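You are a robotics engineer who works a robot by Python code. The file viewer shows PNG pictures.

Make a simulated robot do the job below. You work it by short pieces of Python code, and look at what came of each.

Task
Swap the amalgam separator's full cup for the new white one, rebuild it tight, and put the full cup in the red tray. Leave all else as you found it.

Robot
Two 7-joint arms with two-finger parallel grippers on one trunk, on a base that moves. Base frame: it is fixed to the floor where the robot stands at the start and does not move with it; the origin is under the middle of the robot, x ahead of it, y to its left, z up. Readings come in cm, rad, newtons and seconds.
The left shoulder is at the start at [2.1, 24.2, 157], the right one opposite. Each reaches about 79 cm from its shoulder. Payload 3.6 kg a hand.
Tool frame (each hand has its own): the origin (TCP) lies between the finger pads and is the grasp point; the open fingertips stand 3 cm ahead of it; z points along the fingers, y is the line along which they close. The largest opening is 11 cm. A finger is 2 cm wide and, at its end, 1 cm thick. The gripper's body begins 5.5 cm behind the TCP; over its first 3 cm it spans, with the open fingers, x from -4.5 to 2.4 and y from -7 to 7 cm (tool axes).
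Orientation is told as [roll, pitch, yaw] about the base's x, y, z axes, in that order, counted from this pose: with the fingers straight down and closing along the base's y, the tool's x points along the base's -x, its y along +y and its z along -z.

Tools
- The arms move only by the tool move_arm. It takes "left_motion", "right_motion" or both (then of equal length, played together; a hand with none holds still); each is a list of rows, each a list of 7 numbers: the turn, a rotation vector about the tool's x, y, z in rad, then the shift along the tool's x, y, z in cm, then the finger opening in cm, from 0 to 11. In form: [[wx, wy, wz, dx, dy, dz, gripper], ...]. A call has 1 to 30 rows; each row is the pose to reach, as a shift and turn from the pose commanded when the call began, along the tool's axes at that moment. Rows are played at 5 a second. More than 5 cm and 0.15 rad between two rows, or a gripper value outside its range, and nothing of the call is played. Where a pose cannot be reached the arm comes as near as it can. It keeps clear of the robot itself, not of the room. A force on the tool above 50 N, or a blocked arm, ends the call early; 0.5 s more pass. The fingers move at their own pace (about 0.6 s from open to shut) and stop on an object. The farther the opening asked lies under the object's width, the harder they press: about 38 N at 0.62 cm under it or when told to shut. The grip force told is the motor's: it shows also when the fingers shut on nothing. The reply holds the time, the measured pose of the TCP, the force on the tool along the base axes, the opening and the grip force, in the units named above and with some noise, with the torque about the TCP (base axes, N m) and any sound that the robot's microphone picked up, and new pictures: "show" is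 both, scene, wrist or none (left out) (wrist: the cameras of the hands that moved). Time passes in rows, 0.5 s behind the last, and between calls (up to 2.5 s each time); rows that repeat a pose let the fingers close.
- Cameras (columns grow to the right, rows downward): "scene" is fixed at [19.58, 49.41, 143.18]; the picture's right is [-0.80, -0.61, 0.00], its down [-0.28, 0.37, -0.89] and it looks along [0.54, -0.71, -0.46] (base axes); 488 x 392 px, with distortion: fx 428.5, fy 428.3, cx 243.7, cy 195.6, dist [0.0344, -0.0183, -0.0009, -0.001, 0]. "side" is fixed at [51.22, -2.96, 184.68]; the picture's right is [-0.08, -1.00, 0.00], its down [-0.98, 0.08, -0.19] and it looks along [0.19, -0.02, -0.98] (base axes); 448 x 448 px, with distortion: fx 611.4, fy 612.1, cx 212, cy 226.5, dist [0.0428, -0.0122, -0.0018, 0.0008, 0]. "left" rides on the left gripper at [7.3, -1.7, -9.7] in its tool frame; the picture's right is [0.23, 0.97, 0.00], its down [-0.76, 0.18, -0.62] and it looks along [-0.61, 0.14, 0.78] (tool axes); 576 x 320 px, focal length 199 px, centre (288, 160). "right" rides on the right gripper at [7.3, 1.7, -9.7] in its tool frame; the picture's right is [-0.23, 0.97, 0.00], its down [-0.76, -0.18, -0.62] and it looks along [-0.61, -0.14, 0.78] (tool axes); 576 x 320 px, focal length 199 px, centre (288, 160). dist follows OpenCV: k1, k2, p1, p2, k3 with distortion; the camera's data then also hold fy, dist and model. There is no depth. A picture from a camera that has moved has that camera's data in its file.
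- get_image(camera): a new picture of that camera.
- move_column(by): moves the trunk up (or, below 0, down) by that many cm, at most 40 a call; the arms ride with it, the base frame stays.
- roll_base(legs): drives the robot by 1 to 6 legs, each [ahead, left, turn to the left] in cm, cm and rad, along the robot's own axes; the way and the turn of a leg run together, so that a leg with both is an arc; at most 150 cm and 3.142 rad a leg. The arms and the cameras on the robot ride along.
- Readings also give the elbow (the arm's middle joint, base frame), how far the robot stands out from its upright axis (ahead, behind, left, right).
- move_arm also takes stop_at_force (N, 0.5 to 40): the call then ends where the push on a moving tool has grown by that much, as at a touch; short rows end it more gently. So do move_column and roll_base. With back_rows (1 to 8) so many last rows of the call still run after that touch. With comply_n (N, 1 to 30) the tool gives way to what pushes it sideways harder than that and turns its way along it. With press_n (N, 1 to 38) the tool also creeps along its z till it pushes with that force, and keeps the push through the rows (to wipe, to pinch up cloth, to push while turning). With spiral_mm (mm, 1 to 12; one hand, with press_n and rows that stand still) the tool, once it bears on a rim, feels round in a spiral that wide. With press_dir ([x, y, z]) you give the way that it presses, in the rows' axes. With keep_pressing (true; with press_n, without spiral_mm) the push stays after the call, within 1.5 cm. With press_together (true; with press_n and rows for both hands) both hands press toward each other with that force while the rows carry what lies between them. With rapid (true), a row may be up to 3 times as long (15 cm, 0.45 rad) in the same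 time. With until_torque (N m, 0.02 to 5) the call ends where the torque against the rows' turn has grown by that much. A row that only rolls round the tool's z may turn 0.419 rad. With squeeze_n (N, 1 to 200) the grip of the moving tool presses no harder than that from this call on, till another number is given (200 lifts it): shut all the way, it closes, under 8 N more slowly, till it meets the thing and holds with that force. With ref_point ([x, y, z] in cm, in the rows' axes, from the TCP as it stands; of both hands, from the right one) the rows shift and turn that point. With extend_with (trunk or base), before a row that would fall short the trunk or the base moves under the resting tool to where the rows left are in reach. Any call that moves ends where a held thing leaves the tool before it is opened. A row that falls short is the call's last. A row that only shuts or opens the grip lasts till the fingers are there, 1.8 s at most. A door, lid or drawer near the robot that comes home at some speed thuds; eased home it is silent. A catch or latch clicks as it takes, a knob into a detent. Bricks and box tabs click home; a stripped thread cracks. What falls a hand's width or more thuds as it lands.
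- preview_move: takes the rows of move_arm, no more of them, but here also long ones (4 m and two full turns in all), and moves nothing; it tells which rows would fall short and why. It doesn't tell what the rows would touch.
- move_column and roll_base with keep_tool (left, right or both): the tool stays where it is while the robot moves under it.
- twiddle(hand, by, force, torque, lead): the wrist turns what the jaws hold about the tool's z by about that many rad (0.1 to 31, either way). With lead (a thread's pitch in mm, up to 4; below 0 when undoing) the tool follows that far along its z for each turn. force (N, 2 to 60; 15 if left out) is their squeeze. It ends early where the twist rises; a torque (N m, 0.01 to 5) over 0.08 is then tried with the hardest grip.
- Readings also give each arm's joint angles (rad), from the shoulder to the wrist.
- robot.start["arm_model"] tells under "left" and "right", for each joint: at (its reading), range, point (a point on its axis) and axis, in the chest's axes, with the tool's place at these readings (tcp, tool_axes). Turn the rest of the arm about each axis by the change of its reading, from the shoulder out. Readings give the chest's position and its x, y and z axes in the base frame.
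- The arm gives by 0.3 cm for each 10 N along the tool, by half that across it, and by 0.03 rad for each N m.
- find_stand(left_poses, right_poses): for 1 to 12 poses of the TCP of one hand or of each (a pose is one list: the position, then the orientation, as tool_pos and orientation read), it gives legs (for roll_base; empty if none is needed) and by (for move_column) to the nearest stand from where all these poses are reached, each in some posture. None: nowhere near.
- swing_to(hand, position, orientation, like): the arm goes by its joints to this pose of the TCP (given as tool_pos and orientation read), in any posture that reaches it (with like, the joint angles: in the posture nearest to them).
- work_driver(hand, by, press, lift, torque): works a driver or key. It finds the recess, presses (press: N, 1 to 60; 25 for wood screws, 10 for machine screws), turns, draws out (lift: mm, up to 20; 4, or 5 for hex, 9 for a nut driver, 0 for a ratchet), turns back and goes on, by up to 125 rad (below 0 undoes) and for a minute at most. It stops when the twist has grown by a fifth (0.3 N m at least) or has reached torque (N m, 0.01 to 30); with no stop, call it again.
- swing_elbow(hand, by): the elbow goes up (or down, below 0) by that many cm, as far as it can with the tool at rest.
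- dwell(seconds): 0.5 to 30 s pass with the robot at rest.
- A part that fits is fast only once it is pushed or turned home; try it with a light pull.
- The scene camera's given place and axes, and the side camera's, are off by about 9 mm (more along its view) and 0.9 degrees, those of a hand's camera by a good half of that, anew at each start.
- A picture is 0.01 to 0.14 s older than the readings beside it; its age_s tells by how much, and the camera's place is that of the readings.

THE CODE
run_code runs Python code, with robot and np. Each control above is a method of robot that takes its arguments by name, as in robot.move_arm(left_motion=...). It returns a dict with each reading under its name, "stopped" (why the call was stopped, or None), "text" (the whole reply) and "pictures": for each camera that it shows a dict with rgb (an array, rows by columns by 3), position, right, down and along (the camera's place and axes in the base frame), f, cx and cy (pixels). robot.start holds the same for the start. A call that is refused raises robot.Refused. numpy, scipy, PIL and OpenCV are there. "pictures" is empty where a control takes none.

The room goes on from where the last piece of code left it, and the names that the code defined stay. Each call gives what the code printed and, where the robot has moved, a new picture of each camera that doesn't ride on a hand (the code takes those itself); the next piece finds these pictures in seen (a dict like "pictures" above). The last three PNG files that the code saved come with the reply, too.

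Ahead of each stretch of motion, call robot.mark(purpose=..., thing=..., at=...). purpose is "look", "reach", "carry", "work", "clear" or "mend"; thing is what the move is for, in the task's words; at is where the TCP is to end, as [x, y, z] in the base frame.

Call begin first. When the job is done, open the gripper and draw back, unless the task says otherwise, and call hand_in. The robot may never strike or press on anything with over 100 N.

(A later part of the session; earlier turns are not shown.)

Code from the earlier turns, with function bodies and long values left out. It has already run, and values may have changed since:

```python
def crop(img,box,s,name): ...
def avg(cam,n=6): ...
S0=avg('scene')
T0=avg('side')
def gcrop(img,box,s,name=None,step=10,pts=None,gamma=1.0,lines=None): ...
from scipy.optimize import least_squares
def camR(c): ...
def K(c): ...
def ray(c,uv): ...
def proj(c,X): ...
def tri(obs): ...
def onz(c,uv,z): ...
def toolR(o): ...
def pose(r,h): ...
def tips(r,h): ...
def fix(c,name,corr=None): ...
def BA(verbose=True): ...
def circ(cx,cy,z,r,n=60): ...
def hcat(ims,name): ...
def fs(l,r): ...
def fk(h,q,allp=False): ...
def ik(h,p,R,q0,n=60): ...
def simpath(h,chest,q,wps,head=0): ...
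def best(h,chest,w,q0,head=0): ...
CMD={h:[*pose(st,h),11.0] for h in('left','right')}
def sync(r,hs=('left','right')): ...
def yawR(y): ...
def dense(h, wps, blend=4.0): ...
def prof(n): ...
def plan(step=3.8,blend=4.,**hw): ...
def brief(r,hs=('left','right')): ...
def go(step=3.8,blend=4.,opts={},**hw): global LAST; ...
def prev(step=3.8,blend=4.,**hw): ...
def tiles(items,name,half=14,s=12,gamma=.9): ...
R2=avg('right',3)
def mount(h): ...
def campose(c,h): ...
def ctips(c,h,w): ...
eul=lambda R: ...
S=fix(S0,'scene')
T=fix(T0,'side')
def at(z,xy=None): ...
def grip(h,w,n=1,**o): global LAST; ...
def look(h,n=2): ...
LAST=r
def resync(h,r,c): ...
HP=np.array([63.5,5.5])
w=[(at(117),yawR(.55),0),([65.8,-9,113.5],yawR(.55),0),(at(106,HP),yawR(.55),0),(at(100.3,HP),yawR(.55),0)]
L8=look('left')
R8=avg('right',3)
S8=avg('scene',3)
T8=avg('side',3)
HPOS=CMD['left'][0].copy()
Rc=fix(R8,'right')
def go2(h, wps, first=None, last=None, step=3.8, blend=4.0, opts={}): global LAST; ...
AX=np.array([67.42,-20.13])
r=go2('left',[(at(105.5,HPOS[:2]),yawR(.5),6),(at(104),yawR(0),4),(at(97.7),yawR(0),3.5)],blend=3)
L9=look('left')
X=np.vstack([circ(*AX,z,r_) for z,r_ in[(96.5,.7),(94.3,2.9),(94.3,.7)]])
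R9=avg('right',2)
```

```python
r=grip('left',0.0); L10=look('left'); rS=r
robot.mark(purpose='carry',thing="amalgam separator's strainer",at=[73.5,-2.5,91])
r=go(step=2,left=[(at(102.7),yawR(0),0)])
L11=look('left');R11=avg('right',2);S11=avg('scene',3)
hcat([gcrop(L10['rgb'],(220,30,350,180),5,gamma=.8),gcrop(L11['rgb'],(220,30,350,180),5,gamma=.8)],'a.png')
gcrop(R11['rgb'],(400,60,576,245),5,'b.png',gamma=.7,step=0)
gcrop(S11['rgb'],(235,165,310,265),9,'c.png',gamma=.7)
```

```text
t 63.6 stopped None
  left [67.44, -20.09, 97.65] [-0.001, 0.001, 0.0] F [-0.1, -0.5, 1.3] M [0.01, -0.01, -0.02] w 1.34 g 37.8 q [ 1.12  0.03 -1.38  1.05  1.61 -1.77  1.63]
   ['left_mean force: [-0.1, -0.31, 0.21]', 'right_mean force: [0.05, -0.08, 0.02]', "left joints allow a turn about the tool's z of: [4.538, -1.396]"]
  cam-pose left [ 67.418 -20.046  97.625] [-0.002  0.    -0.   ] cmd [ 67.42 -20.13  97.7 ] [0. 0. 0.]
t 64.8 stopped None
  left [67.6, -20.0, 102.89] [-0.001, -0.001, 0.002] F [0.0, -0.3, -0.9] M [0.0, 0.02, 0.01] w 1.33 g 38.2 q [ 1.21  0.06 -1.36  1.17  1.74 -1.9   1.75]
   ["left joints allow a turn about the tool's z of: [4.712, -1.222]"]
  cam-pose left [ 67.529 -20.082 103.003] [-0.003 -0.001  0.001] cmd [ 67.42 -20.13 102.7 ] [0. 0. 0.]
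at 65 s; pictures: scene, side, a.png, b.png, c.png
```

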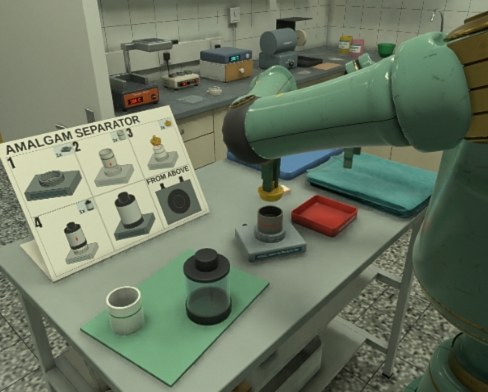

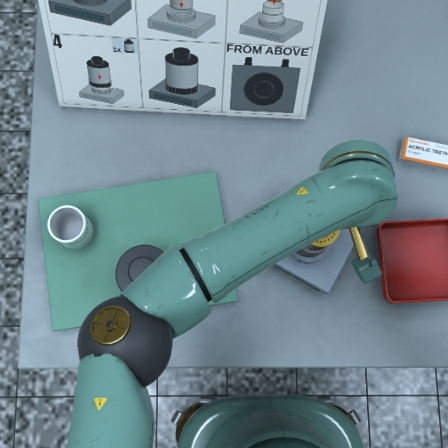

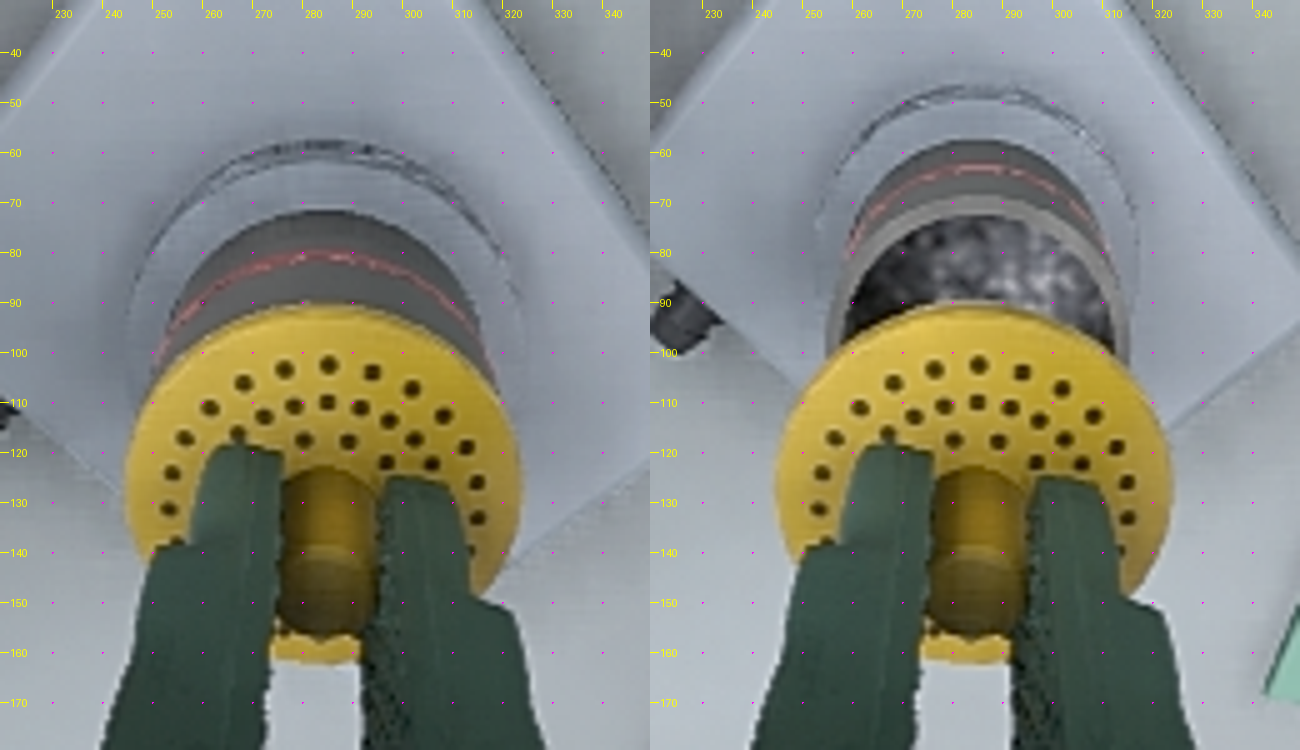

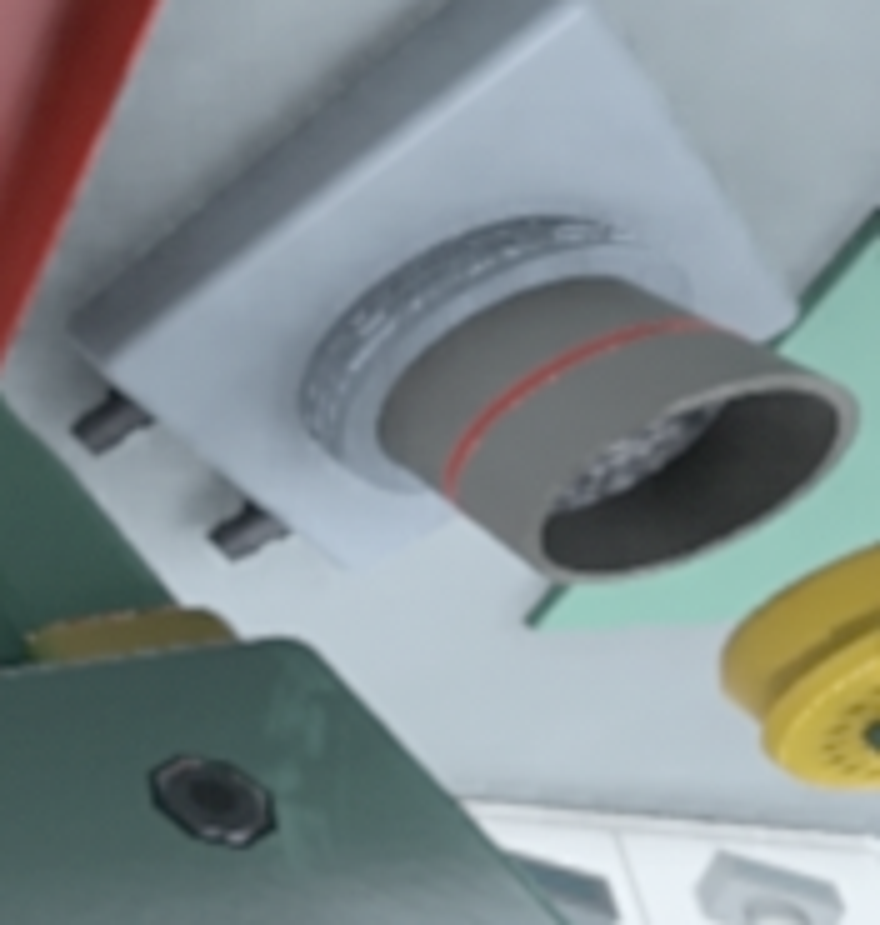

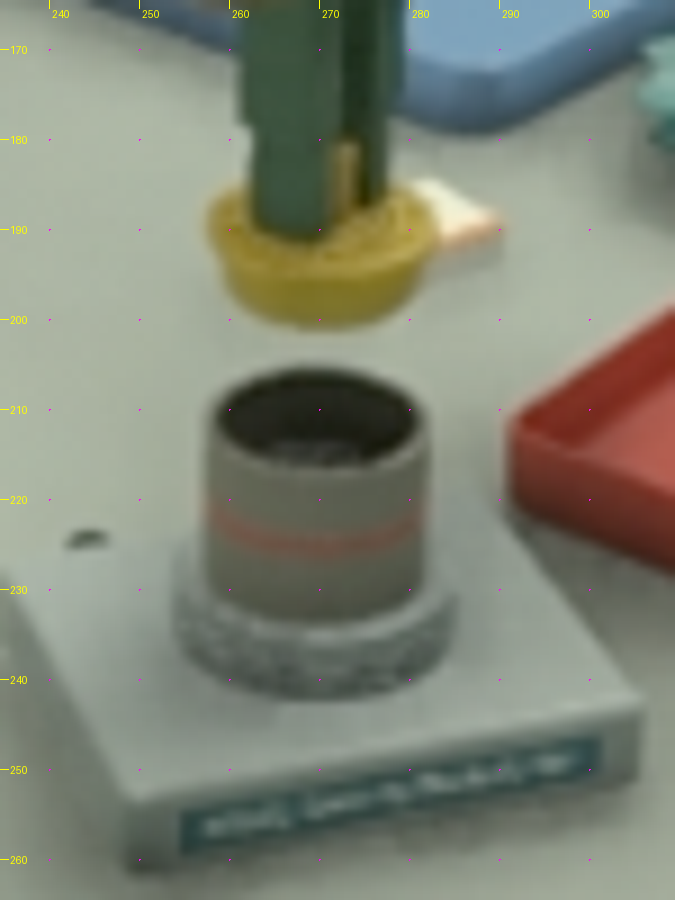

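```python
SP=np.array([73.5,-2.3])
r=go(blend=4,left=[([72.5,-4.5,101.5],yawR(0),0),(at(95,SP),yawR(0),0),(at(91.6,SP),yawR(0),0)])
if not r['stopped']:
    r=go(step=.3,left=[(at(90.2,SP),yawR(0),0)],opts=dict(stop_at_force=3))
L12=look('left');T12=avg('side',3);S12=avg('scene',2)
gcrop(L12['rgb'],(0,0,576,320),2,'a.png',gamma=.8,step=0)
gcrop(T12['rgb'],(275,205,345,275),12,'b.png',gamma=.9,step=0,pts=proj(T,circ(*AX,93.95,2.9)))
R12=look('right')
prev(right=[(at(101),yawR(.45),8.5),(at(94.3),yawR(.45),8)])
```

```text
t 66.9 stopped None
  left [73.86, -2.45, 91.66] [0.004, -0.002, 0.002] F [0.6, -1.0, -0.2] M [-0.01, 0.02, -0.02] w 1.33 g 37.3 q [ 1.03  0.31 -1.26  0.93  1.52 -1.59  1.15]
   ["left joints allow a turn about the tool's z of: [4.014, -1.745]"]
t 68.8 stopped stopped in row 7 (left hand): the force on the tool changed by as much as was asked; the commanded pose now lies on the row's line, as far along as the tool got
  left [73.63, -2.31, 90.7] [0.004, -0.002, 0.002] F [-0.9, 0.4, 0.9] M [-0.03, 0.03, -0.01] w 1.33 g 37.7 q [ 1.02  0.3  -1.26  0.9   1.51 -1.56  1.13]
   ["left joints allow a turn about the tool's z of: [4.014, -1.92]", "stopped in row 7 (left hand): the force on the tool changed by as much as was asked; the commanded pose now lies on the row's line, as far along as the tool got"]
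  cam-pose left [73.63  -2.352 90.821] [ 0.003 -0.004 -0.002] cmd [73.63 -2.31 90.7 ] [ 0.004 -0.002  0.002]
  cam-pose right [ 61.1   -47.731 102.109] [0.002 0.003 0.225] cmd [ 61.24  -47.795 102.117] [0.001 0.002 0.223]
11 rows: every row is in reach
at 69 s; pictures: scene, side, a.png, b.png
```

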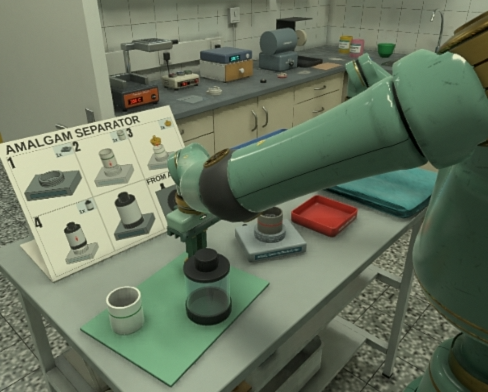

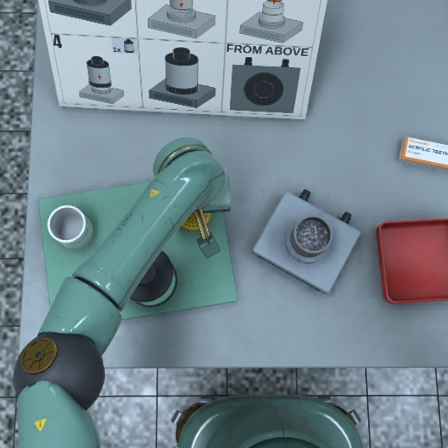

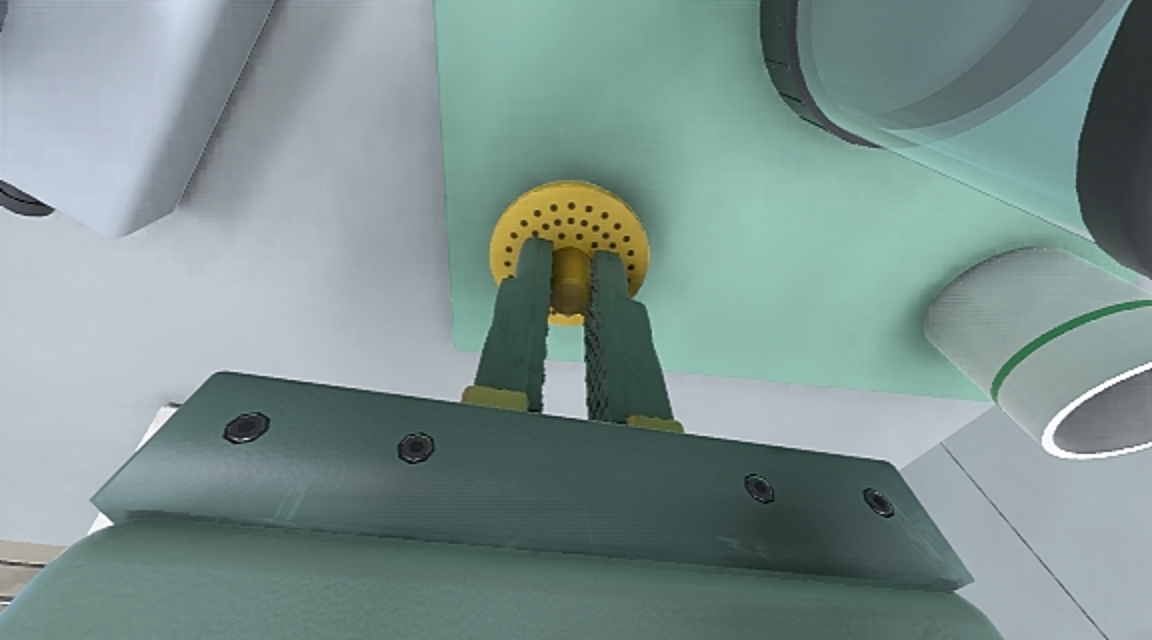

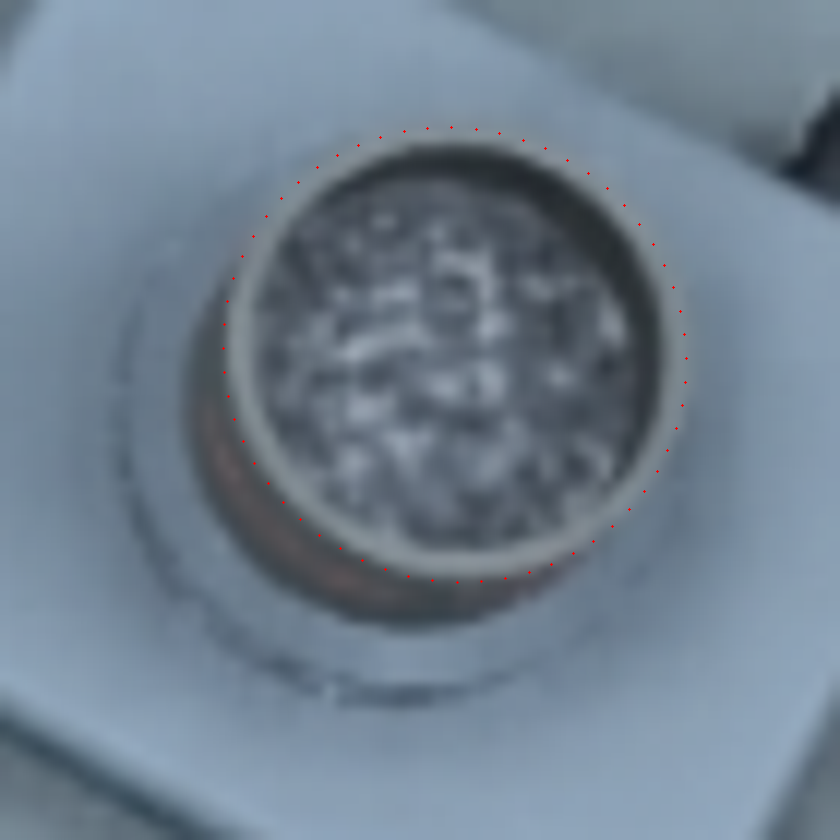

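```python
resync('left',r,L12); SPOS=CMD['left'][0].copy(); resync('right',r,R12)
robot.mark(purpose='clear',thing="amalgam separator's strainer",at=[float(x) for x in SPOS])
r=grip('left',3.5)
NC=np.array([72.55,17.3])
robot.mark(purpose='reach',thing="new white cup",at=[72.55,17.3,91.9])
r=go(blend=3.5,left=[(at(99,SP),yawR(0),5),(at(99.5,NC),yawR(0),8.5),(at(91.9,NC),yawR(0),8.2)])
robot.mark(purpose='reach',thing="full cup",at=[67.42,-20.2,94.2])
AXR=np.array([67.42,-20.2])
r=go(blend=3.5,right=[(at(102,AXR),yawR(.45),8.5),(at(94.2,AXR),yawR(.45),8.2)])
L13=look('left');R13=look('right')
def cupX(xy,z): return np.vstack([circ(*xy,z,2.88),circ(*xy,z,2.55)])
tiles([('new','left',L13,cupX(NC,91.66)),('old','right',R13,cupX(AXR,93.93))],'a.png',half=58,s=6,gamma=.9)
```

```text
t 69.4 stopped None
  left [73.7, -2.28, 90.67] [0.004, -0.001, 0.002] F [-0.6, 0.3, 0.0] M [0.0, -0.04, -0.01] w 3.53 g 0.0 q [ 1.01  0.3  -1.26  0.91  1.51 -1.56  1.13]
   ['left_mean force: [0.21, 0.07, 0.76]', 'right_mean force: [0.11, -0.2, 0.09]', "left joints allow a turn about the tool's z of: [4.014, -1.92]"]
t 72.1 stopped None
  left [72.43, 17.46, 91.82] [-0.005, 0.004, 0.001] F [-0.9, -0.2, -0.2] M [-0.02, 0.01, 0.01] w 8.07 g 0.1 q [ 0.92  0.71 -1.11  1.05  1.6  -1.55  0.81]
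   ["left joints allow a turn about the tool's z of: [3.84, -2.094]"]
t 75.1 stopped None
  right [67.35, -20.17, 94.15] [0.003, 0.001, 0.452] F [-0.2, 0.4, -0.3] M [0.02, 0.03, -0.04] w 8.1 g 0.1 q [ 0.68 -0.28 -0.41  1.    2.46  2.08  2.4 ]
   ["right joints allow a turn about the tool's z of: [0.0, -5.585]"]
  cam-pose left [72.459 17.47  91.83 ] [-0.003  0.003 -0.001] cmd [72.55 17.3  91.9 ] [0. 0. 0.]
  cam-pose right [ 67.323 -20.133  94.24 ] [0.002 0.002 0.454] cmd [ 67.42 -20.2   94.2 ] [0.   0.   0.45]
at 75 s; pictures: scene, side, a.png
```

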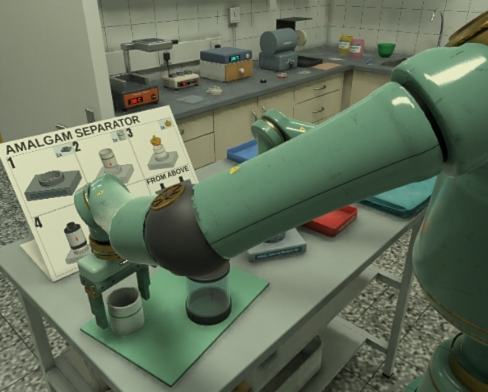

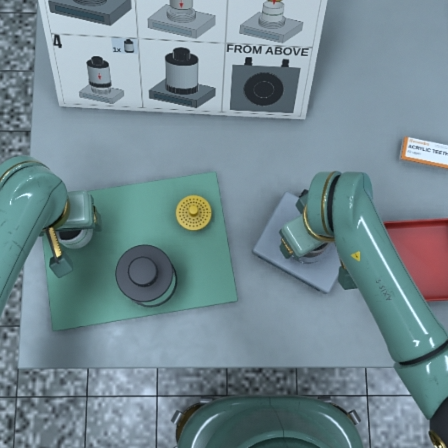

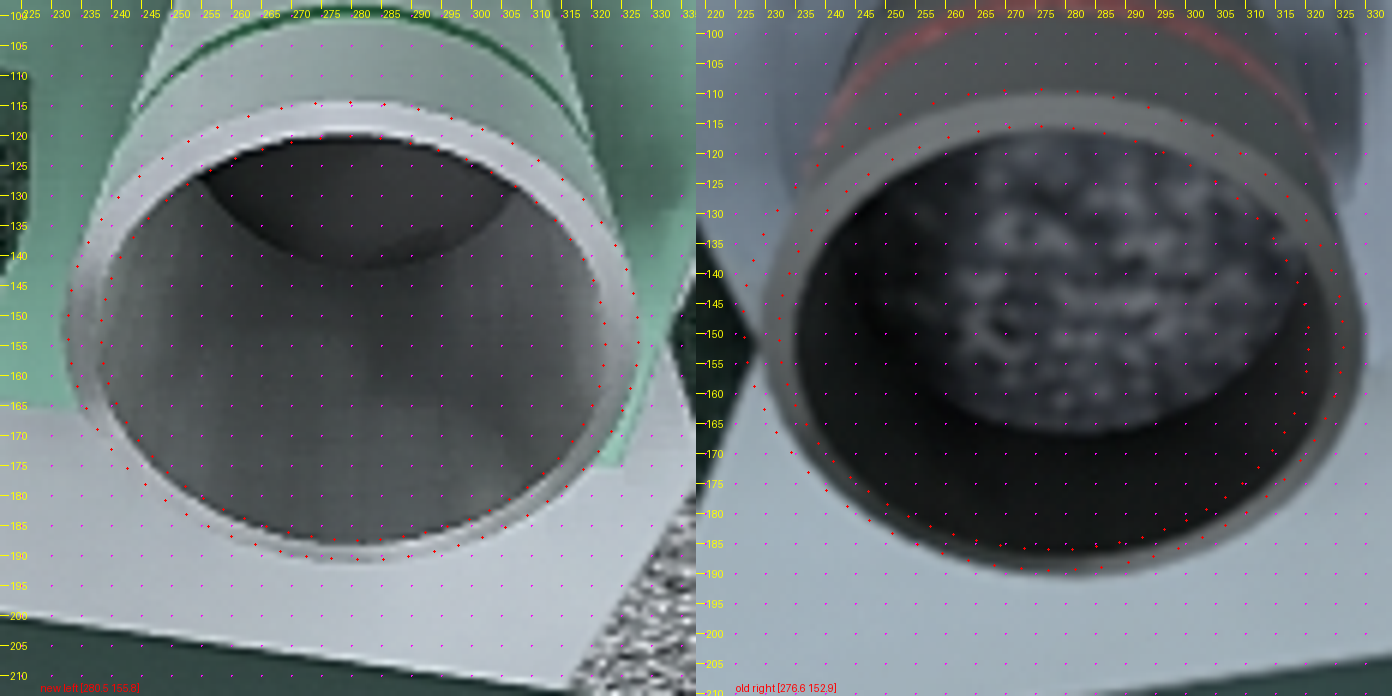

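```python
c=fix(R13,'right'); kn=onz(c,proj(c,at(93.93,AXR))[0]+[3.2,.6],93.93); p3,_=campose(R13,'right'); d=(kn-p3)*[1,1,0]; print(kn,d)
resync('right',r,R13); tgt=CMD['right'][0]+d
r=go2('right',[(tgt,yawR(.45),7.0)],last=0.0)
robot.mark(purpose='carry',thing="full cup",at=[63.3,-42,101])
r=go(step=1.5,right=[(tgt+[0,0,5.5],yawR(.45),0)])
R14=look('right');T14=avg('side',2)
gcrop(R14['rgb'],(100,0,480,220),3,'a.png',gamma=.8,step=0)
Rc=fix(R2,'right')
for uv in[(312,26),(445,29.5),(303,140)]: print('tray',onz(Rc,uv,87.4))
for uv in[(290,211.5),(316,194),(358,208.5),(333,229.5)]: print('tray',onz(S,uv,87.4))
```

```text
[ 67.421 -20.009  93.93 ] [ 0.097  0.123 -0.   ]
t 76.1 stopped None
  right [67.55, -20.07, 94.26] [0.002, 0.003, 0.445] F [-1.7, -1.0, 1.3] M [0.02, 0.01, -0.04] w 5.77 g 38.0 q [ 0.69 -0.29 -0.4   0.98  2.46  2.07  2.4 ]
   ["right joints allow a turn about the tool's z of: [0.0, -5.585]"]
t 78.0 stopped None
  right [67.53, -20.1, 99.58] [-0.001, 0.0, 0.446] F [0.2, 0.3, -1.5] M [0.0, -0.02, -0.01] w 5.77 g 37.7 q [ 0.74 -0.24 -0.49  1.13  2.42  2.35  2.31]
   ["right joints allow a turn about the tool's z of: [0.524, -5.585]"]
  cam-pose right [ 67.547 -20.232  99.651] [-0.003  0.001  0.449] cmd [ 67.434 -20.028  99.695] [0.   0.   0.45]
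tray [ 56.265 -44.834  87.4  ]
tray [ 56.542 -31.534  87.4  ]
tray [ 69.653 -45.072  87.4  ]
tray [ 69.739 -32.67   87.4  ]
tray [ 69.359 -45.352  87.4  ]
tray [ 56.621 -44.846  87.4  ]
tray [ 56.888 -31.661  87.4  ]
at 78 s; pictures: scene, side, a.png
```

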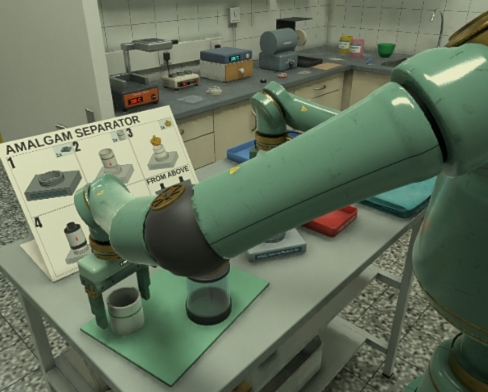

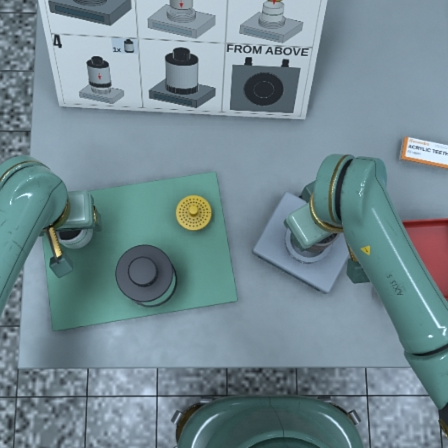

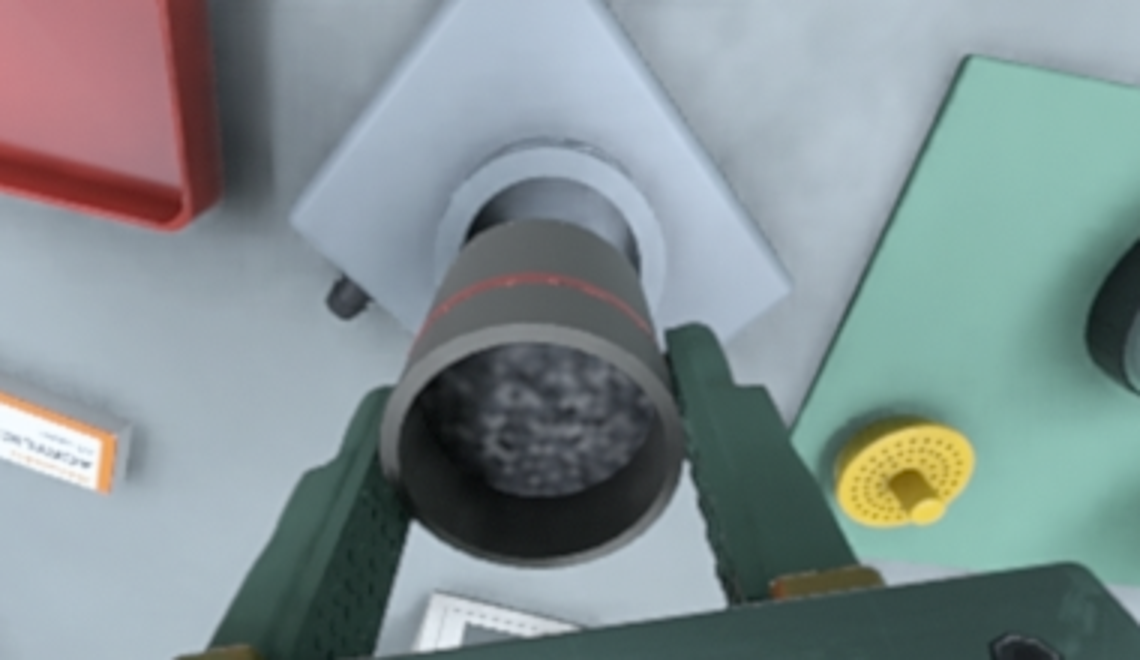

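```python
r=go(step=3.2,right=[([63,-44.5,99.7],yawR(.45),0)])
R15=look('right',3);T15=avg('side',3)
c=fix(L13,'left'); kn=onz(c,proj(c,at(91.66,NC))[0]+[-.3,.1],91.66); p3,_=campose(L13,'left'); d=(kn-p3)*[1,1,0]; print(kn,d)
L15=look('left')
tiles([('new','left',L15,cupX(NC,91.66))],'a.png',half=58,s=6,gamma=.9)
gcrop(T15['rgb'],(275,205,345,275),10,'b.png',gamma=.9,step=0,pts=proj(T,circ(*AX,89.1,2.95)))
gcrop(R15['rgb'],(0,0,576,320),2.5,'c.png',gamma=.9,step=0)
```

```text
t 80.4 stopped None
  right [62.89, -44.7, 99.96] [0.001, -0.001, 0.446] F [-0.3, -0.5, -1.5] M [0.04, 0.0, 0.02] w 5.77 g 38.0 q [ 0.54  0.36 -0.35  1.62  2.62  2.57  1.95]
   ["right joints allow a turn about the tool's z of: [1.745, -5.061]"]
  cam-pose right [ 62.933 -44.723 100.024] [-0.     0.001  0.449] cmd [ 63.  -44.5  99.7] [0.   0.   0.45]
[72.561 17.284 91.66 ] [ 0.103 -0.187 -0.   ]
  cam-pose left [72.467 17.439 91.808] [-0.003  0.004 -0.001] cmd [72.55 17.3  91.9 ] [0. 0. 0.]
at 80 s; pictures: scene, side, a.png, b.png, c.png
```

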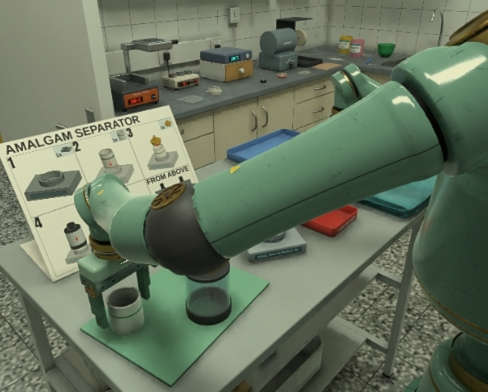

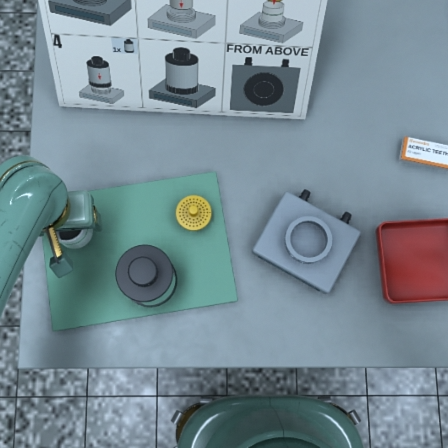

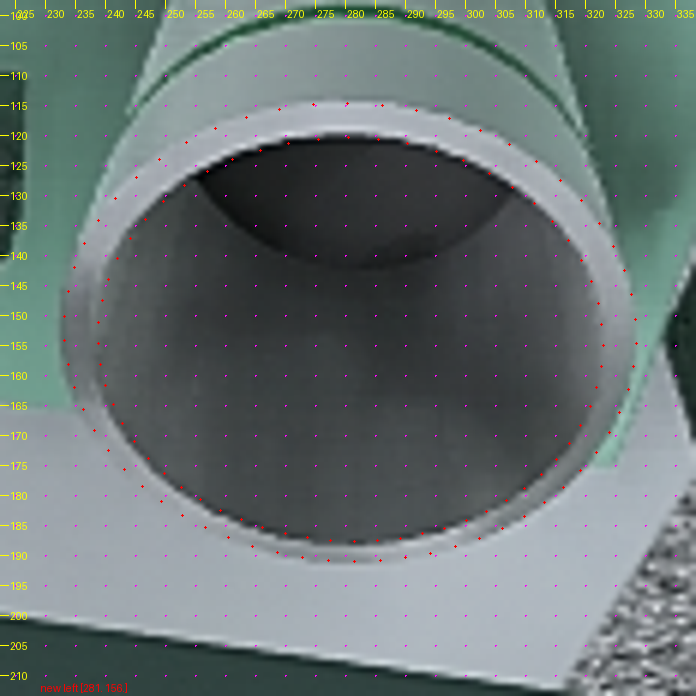

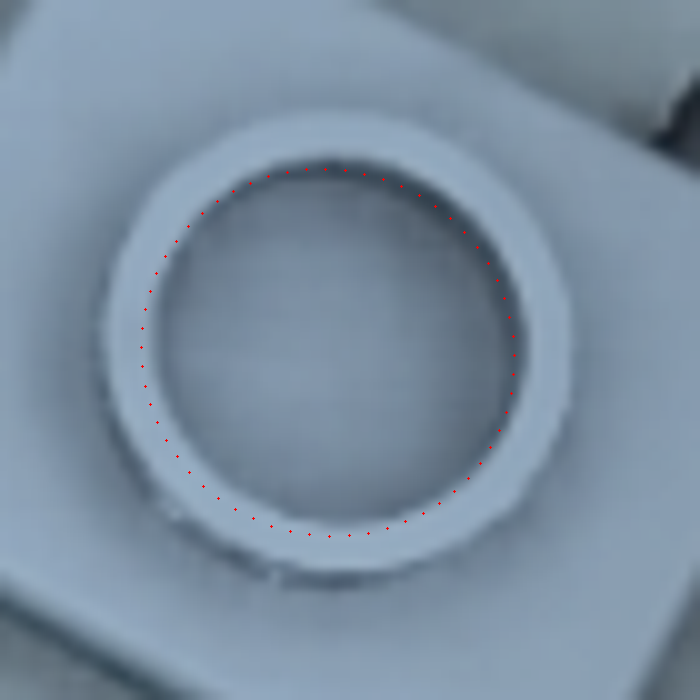

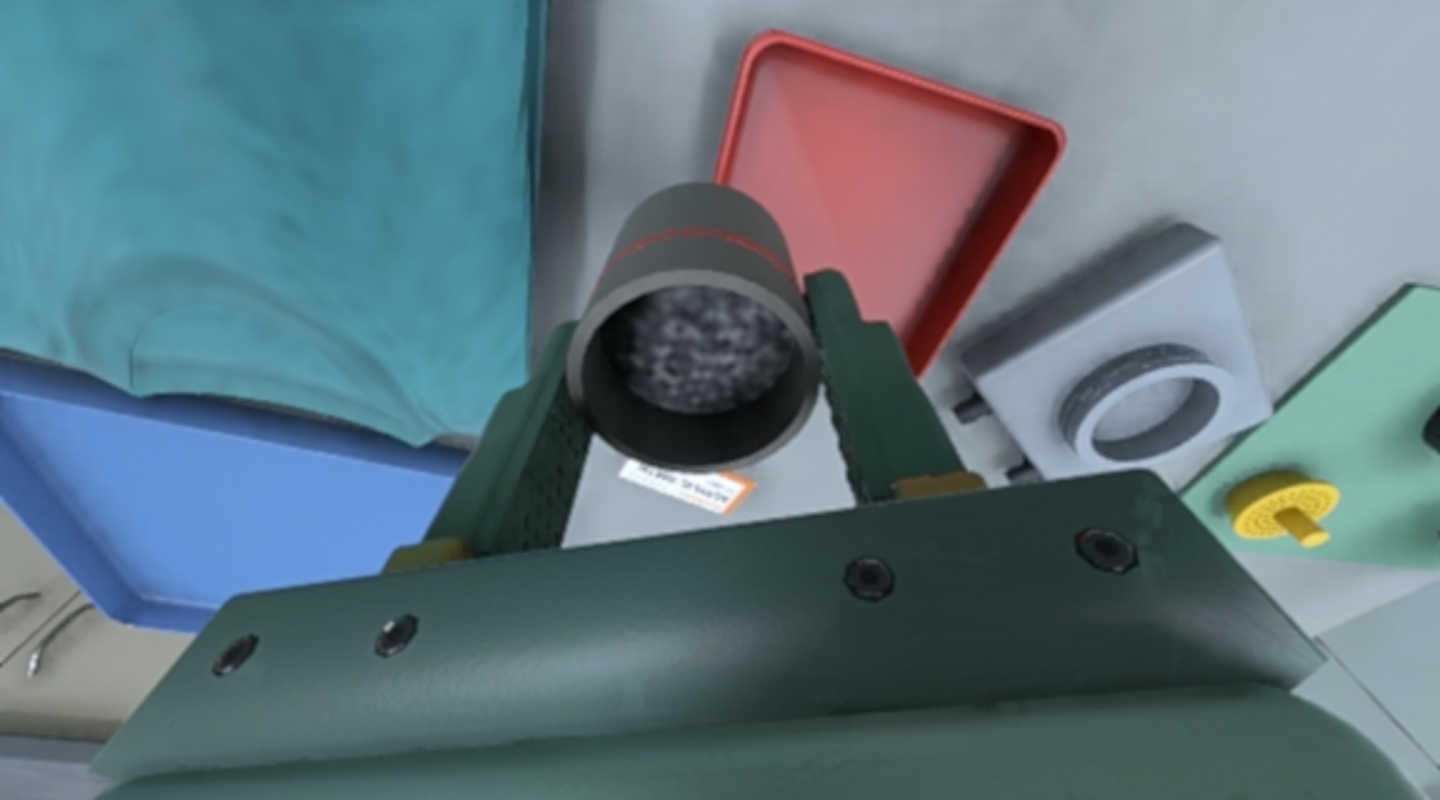

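```python
robot.mark(purpose='reach',thing="new white cup",at=[72.55,17.3,91.9])
tgt=CMD['left'][0]+np.array([.07,-.12,0])
r=go2('left',[(tgt,yawR(0),7.0)],last=0.0)
L16=look('left')
robot.mark(purpose='carry',thing="new white cup",at=[67.42,-20.1,94.1])
r=go(step=3.4,blend=3.5,left=[([73,17,100],yawR(0),0),([74,2,100],yawR(0),0),(at(100.3),yawR(0),0),(at(96.7),yawR(0),0)])
L17=look('left',3);R17=avg('right',2);S17=avg('scene',3)
hcat([gcrop(L10['rgb'],(220,40,350,200),5,gamma=.8),gcrop(L17['rgb'],(220,40,350,200),5,gamma=.8)],'a.png')
hcat([gcrop(R17['rgb'],(400,110,540,210),5,gamma=.8,step=0),gcrop(S17['rgb'],(235,180,310,265),7,gamma=.8,step=0)],'b.png')
```

```text
t 81.6 stopped None
  left [72.46, 17.23, 91.91] [-0.003, 0.002, 0.001] F [-0.1, -0.9, 1.6] M [-0.06, -0.01, 0.0] w 5.67 g 37.9 q [ 0.92  0.7  -1.11  1.06  1.59 -1.55  0.82]
   ["left joints allow a turn about the tool's z of: [3.84, -2.094]"]
  cam-pose left [72.326 17.302 91.851] [-0.003  0.002 -0.002] cmd [72.62 17.18 91.9 ] [0. 0. 0.]
t 85.4 stopped None
  left [67.25, -19.97, 96.53] [-0.006, -0.003, 0.0] F [-0.1, 0.4, -0.5] M [-0.01, 0.01, 0.03] w 5.67 g 38.5 q [ 1.1   0.03 -1.36  1.05  1.58 -1.76  1.62]
   ["left joints allow a turn about the tool's z of: [4.538, -1.396]"]
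  cam-pose left [ 67.365 -19.984  96.633] [-0.004 -0.    -0.003] cmd [ 67.42 -20.13  96.7 ] [0. 0. 0.]
at 85 s; pictures: scene, side, a.png, b.png
```

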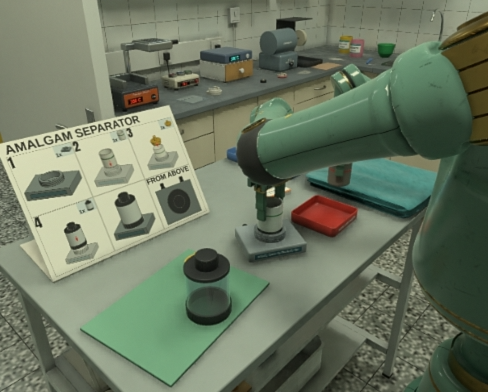

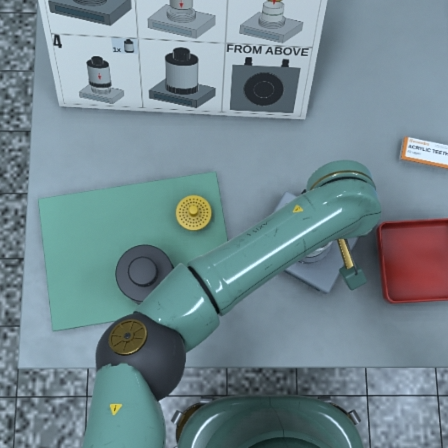

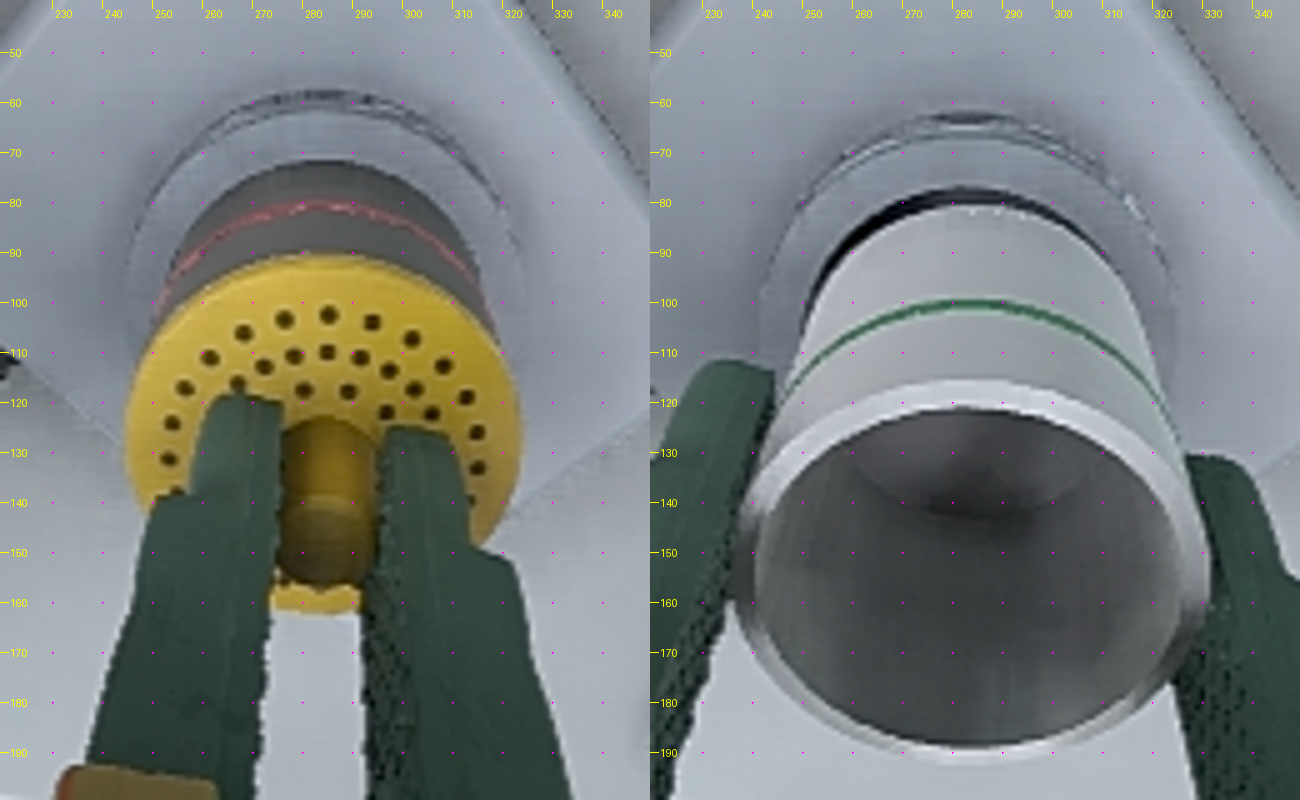

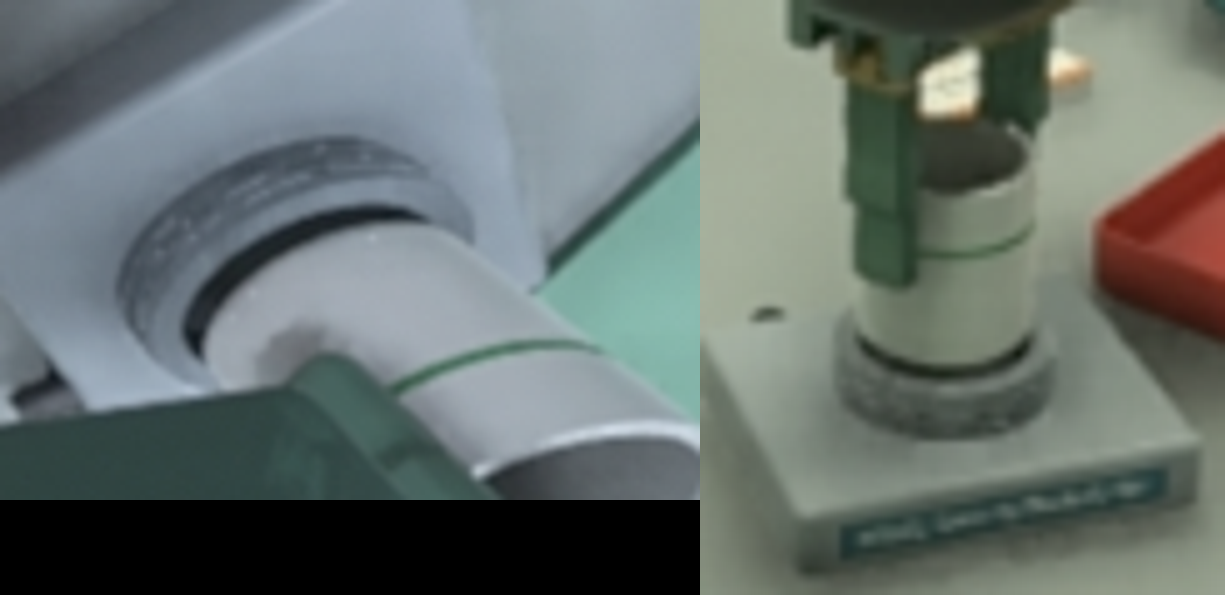

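```python
from scipy.ndimage import map_coordinates, gaussian_filter
def edges(c,cn,xy,z,r_,angs,sign,span=.3,chan=None):
    cf=fix(c,cn); im=c['rgb'].astype(float); g=gaussian_filter(im.mean(2) if chan is None else im@chan,.6); out=[]
    for a in np.radians(angs):
        rr=np.linspace(r_-span,r_+span,41); X=np.stack([xy[0]+rr*np.cos(a),xy[1]+rr*np.sin(a),np.full(41,z)],1); uv=proj(cf,X)
        v=map_coordinates(g,[uv[:,1],uv[:,0]],order=3); i=np.argmax(sign*np.gradient(v))
        if 0<i<40: out.append(X[i])
    return np.array(out)
def cfit(X,r_=None):
    f=lambda p:np.hypot(X[:,0]-p[0],X[:,1]-p[1])-(p[2] if r_ is None else r_)
    A=np.c_[2*X[:,:2],np.ones(len(X))];s=np.linalg.lstsq(A,(X[:,:2]**2).sum(1),rcond=None)[0]
    s=least_squares(f,[s[0],s[1],np.sqrt(s[2]+s[0]**2+s[1]**2)],loss='soft_l1',f_scale=.02); return s.x,round(float(np.median(np.abs(s.fun))),3),len(X)
A360=np.arange(0,360,4)
print('old rim L11',cfit(edges(L11,'left',AX,93.93,2.55,np.arange(110,280,3),1)))
for z in(89.1,89.4):
    print('socket L11',z,cfit(edges(L11,'left',AX,z,2.9,np.arange(135,255,2),1),2.9))
    print('socket L10',z,cfit(edges(L10,'left',AX,z,2.9,np.arange(135,255,2),1),2.9))
    print('socket L17',z,cfit(edges(L17,'left',AX,z,2.9,np.arange(145,255,2),1),2.9))
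print('disc L10',cfit(edges(L10,'left',AX,94.2,2.9,np.arange(90,300,3),-1,chan=np.array([1,0,-1.]))))
p,_=campose(L17,'left'); print('tcp',p)
print('new rim L17',cfit(edges(L17,'left',p,p[2]-.2,2.55,A360,1)))
p,_=campose(L16,'left');print('new rim L16',p,cfit(edges(L16,'left',p,p[2]-.2,2.55,A360,1)))
print('T socket',cfit(edges(T15,'side',AX,89.4,2.9,A360,1)),'T old',cfit(edges(T12,'side',AX,93.93,2.55,A360,1)),'T new',cfit(edges(T0,'side',NC,91.66,2.55,A360,1)))
```

```text
old rim L11 (array([ 67.521, -20.039,   2.607]), 0.008, 57)
socket L11 89.1 (array([ 67.533, -20.109,   3.03 ]), 0.013, 60)
socket L10 89.1 (array([ 67.464, -20.058,   3.025]), 0.016, 60)
socket L17 89.1 (array([ 67.618, -20.084,   3.023]), 0.012, 55)
socket L11 89.4 (array([ 67.48 , -20.119,   2.994]), 0.011, 60)
socket L10 89.4 (array([ 67.394, -20.069,   2.972]), 0.009, 60)
socket L17 89.4 (array([ 67.535, -20.084,   2.975]), 0.011, 55)
disc L10 (array([ 67.384, -20.039,   2.915]), 0.011, 70)
tcp [ 67.365 -19.984  96.633]
new rim L17 (array([ 67.547, -19.952,   2.617]), 0.01, 90)
new rim L16 [72.326 17.302 91.851] (array([72.508, 17.338,  2.616]), 0.01, 89)
T socket (array([ 67.528, -20.273,   2.944]), 0.008, 90) T old (array([ 67.497, -20.195,   2.584]), 0.014, 88) T new (array([72.626, 17.203,  2.557]), 0.01, 90)
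at 85 s; pictures: none, as the robot has not moved
```

```python
xy=CMD['left'][0][:2]+[-0.01,-.10]
r=go(step=.4,blend=.2,left=[(at(96.2,xy),yawR(0),0),(at(93.5,xy),yawR(0),0)],opts=dict(stop_at_force=14))
L18=look('left',2);R18=avg('right',2);S18=avg('scene',3)
hcat([gcrop(S11['rgb'],(245,195,295,250),12,gamma=.8,step=5),gcrop(S18['rgb'],(245,195,295,250),12,gamma=.8,step=5)],'a.png')
hcat([gcrop(R18['rgb'],(400,110,540,210),5,gamma=.8,step=0),gcrop(L18['rgb'],(220,40,350,200),5,gamma=.8)],'b.png')
```

```text
t 88.0 stopped stopped in row 10 (left hand): the force on the tool changed by as much as was asked; the commanded pose now lies on the row's line, as far along as the tool got
  left [67.32, -20.04, 94.18] [-0.006, -0.001, 0.0] F [-0.8, 0.8, 2.3] M [-0.02, 0.11, 0.03] w 5.67 g 37.7 q [ 1.06 -0.01 -1.36  0.95  1.52 -1.69  1.54]
   ["left joints allow a turn about the tool's z of: [4.538, -1.396]", "stopped in row 10 (left hand): the force on the tool changed by as much as was asked; the commanded pose now lies on the row's line, as far along as the tool got"]
  cam-pose left [ 67.342 -20.053  94.091] [-0.006  0.001 -0.002] cmd [ 67.32 -20.04  94.18] [-0.006 -0.001  0.   ]
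at 88 s; pictures: scene, side, a.png, b.png
```

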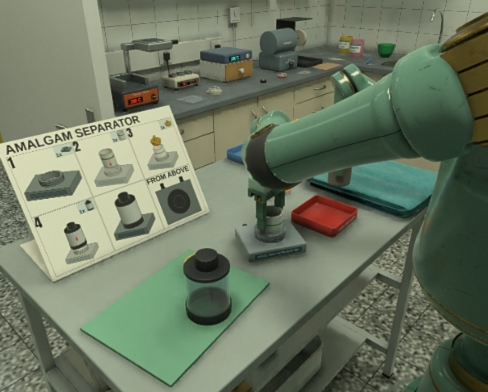

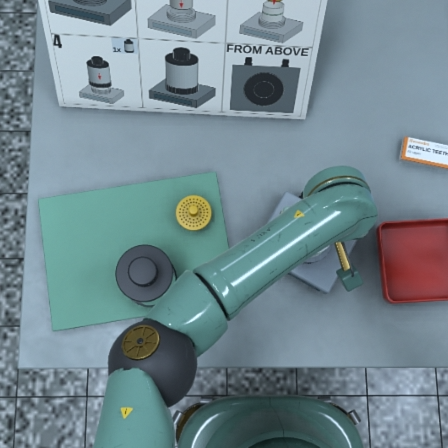

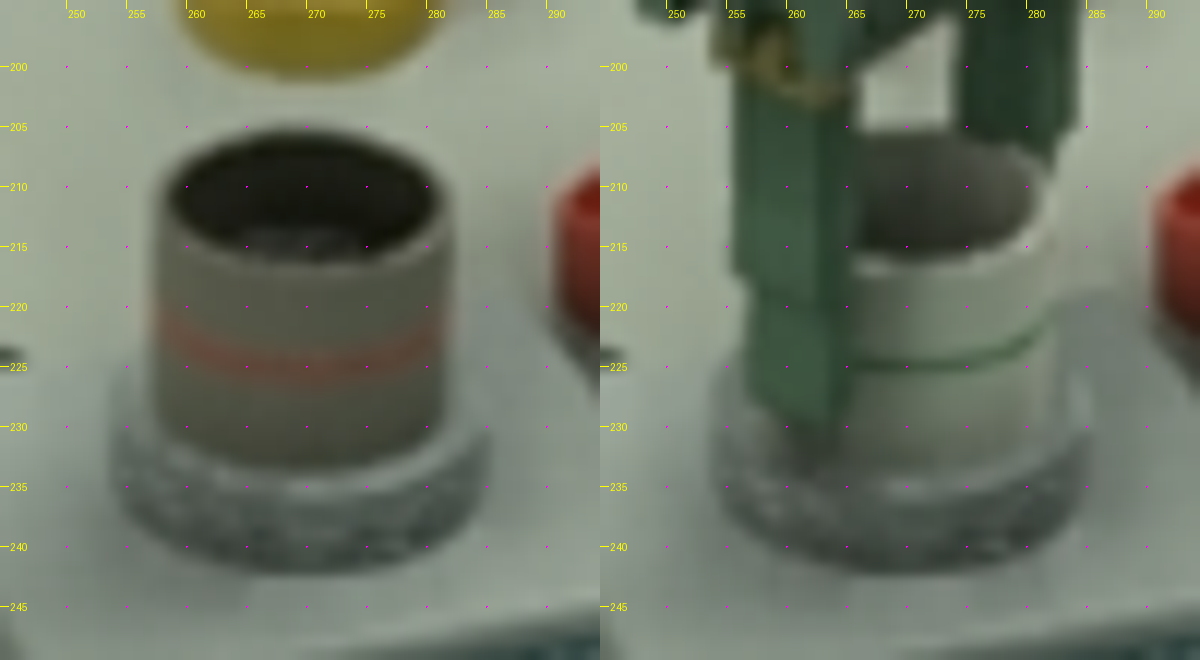

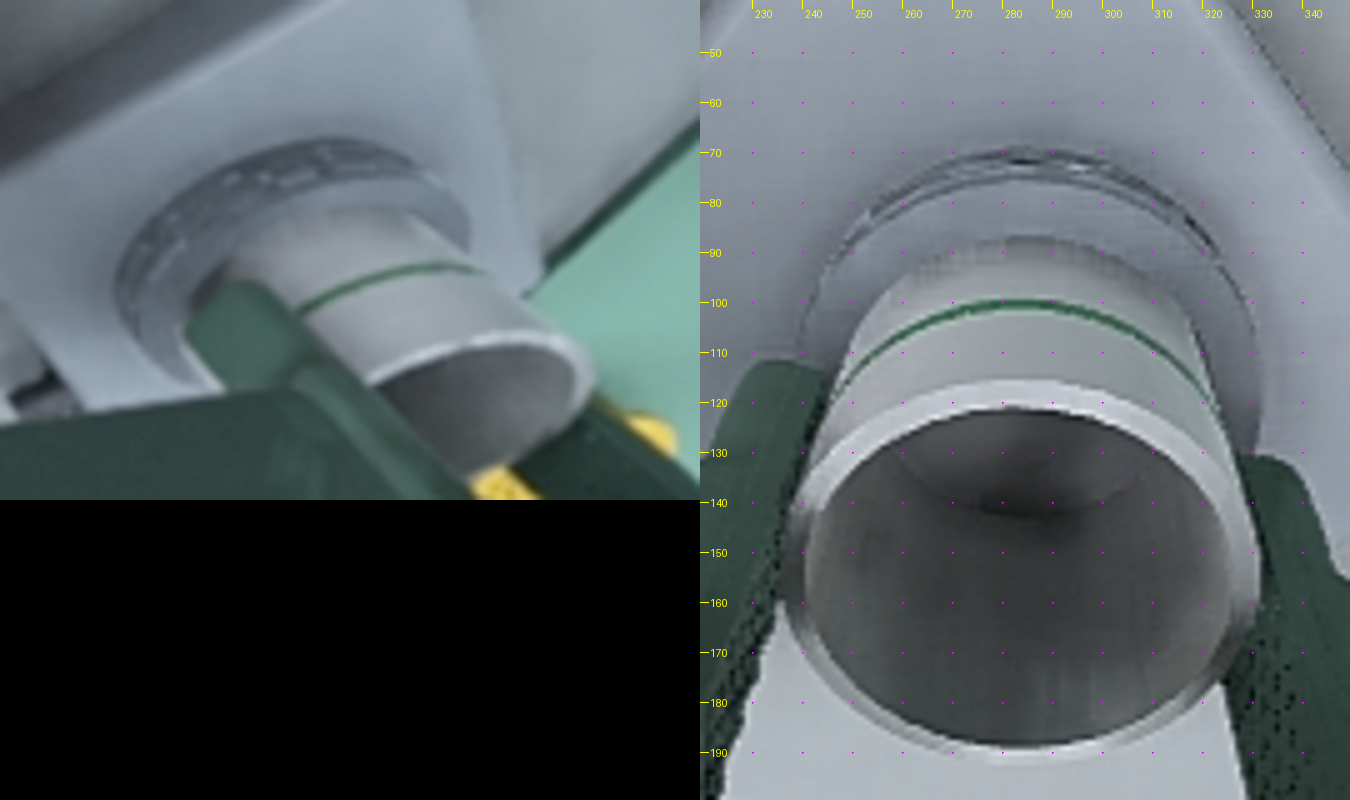

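```python
resync('left',r,L18); CUPSEAT=CMD['left'][0].copy()
robot.mark(purpose='work',thing="new white cup",at=[float(x) for x in CUPSEAT])
r=robot.move_arm(left_motion=[[0,0,0,0,0,-z,0] for z in(.06,.12,.18,.24,.30,.36)],stop_at_force=5); brief(r,['left'])
L19=look('left',2)
hcat([gcrop(L18['rgb'],(220,40,350,200),5,gamma=.8),gcrop(L19['rgb'],(220,40,350,200),5,gamma=.8)],'b.png')
```

```text
t 89.5 stopped None
  left [67.39, -20.08, 94.24] [-0.004, 0.003, 0.0] F [-1.8, 0.8, -1.2] M [0.05, 0.1, -0.03] w 5.67 g 38.5 q [ 1.06 -0.01 -1.36  0.96  1.53 -1.7   1.55]
   ["left joints allow a turn about the tool's z of: [4.538, -1.396]"]
  cam-pose left [ 67.368 -20.154  94.453] [-0.006  0.004 -0.003] cmd [ 67.331 -20.047  94.136] [-0.006  0.    -0.001]
at 90 s; pictures: scene, side, b.png
```

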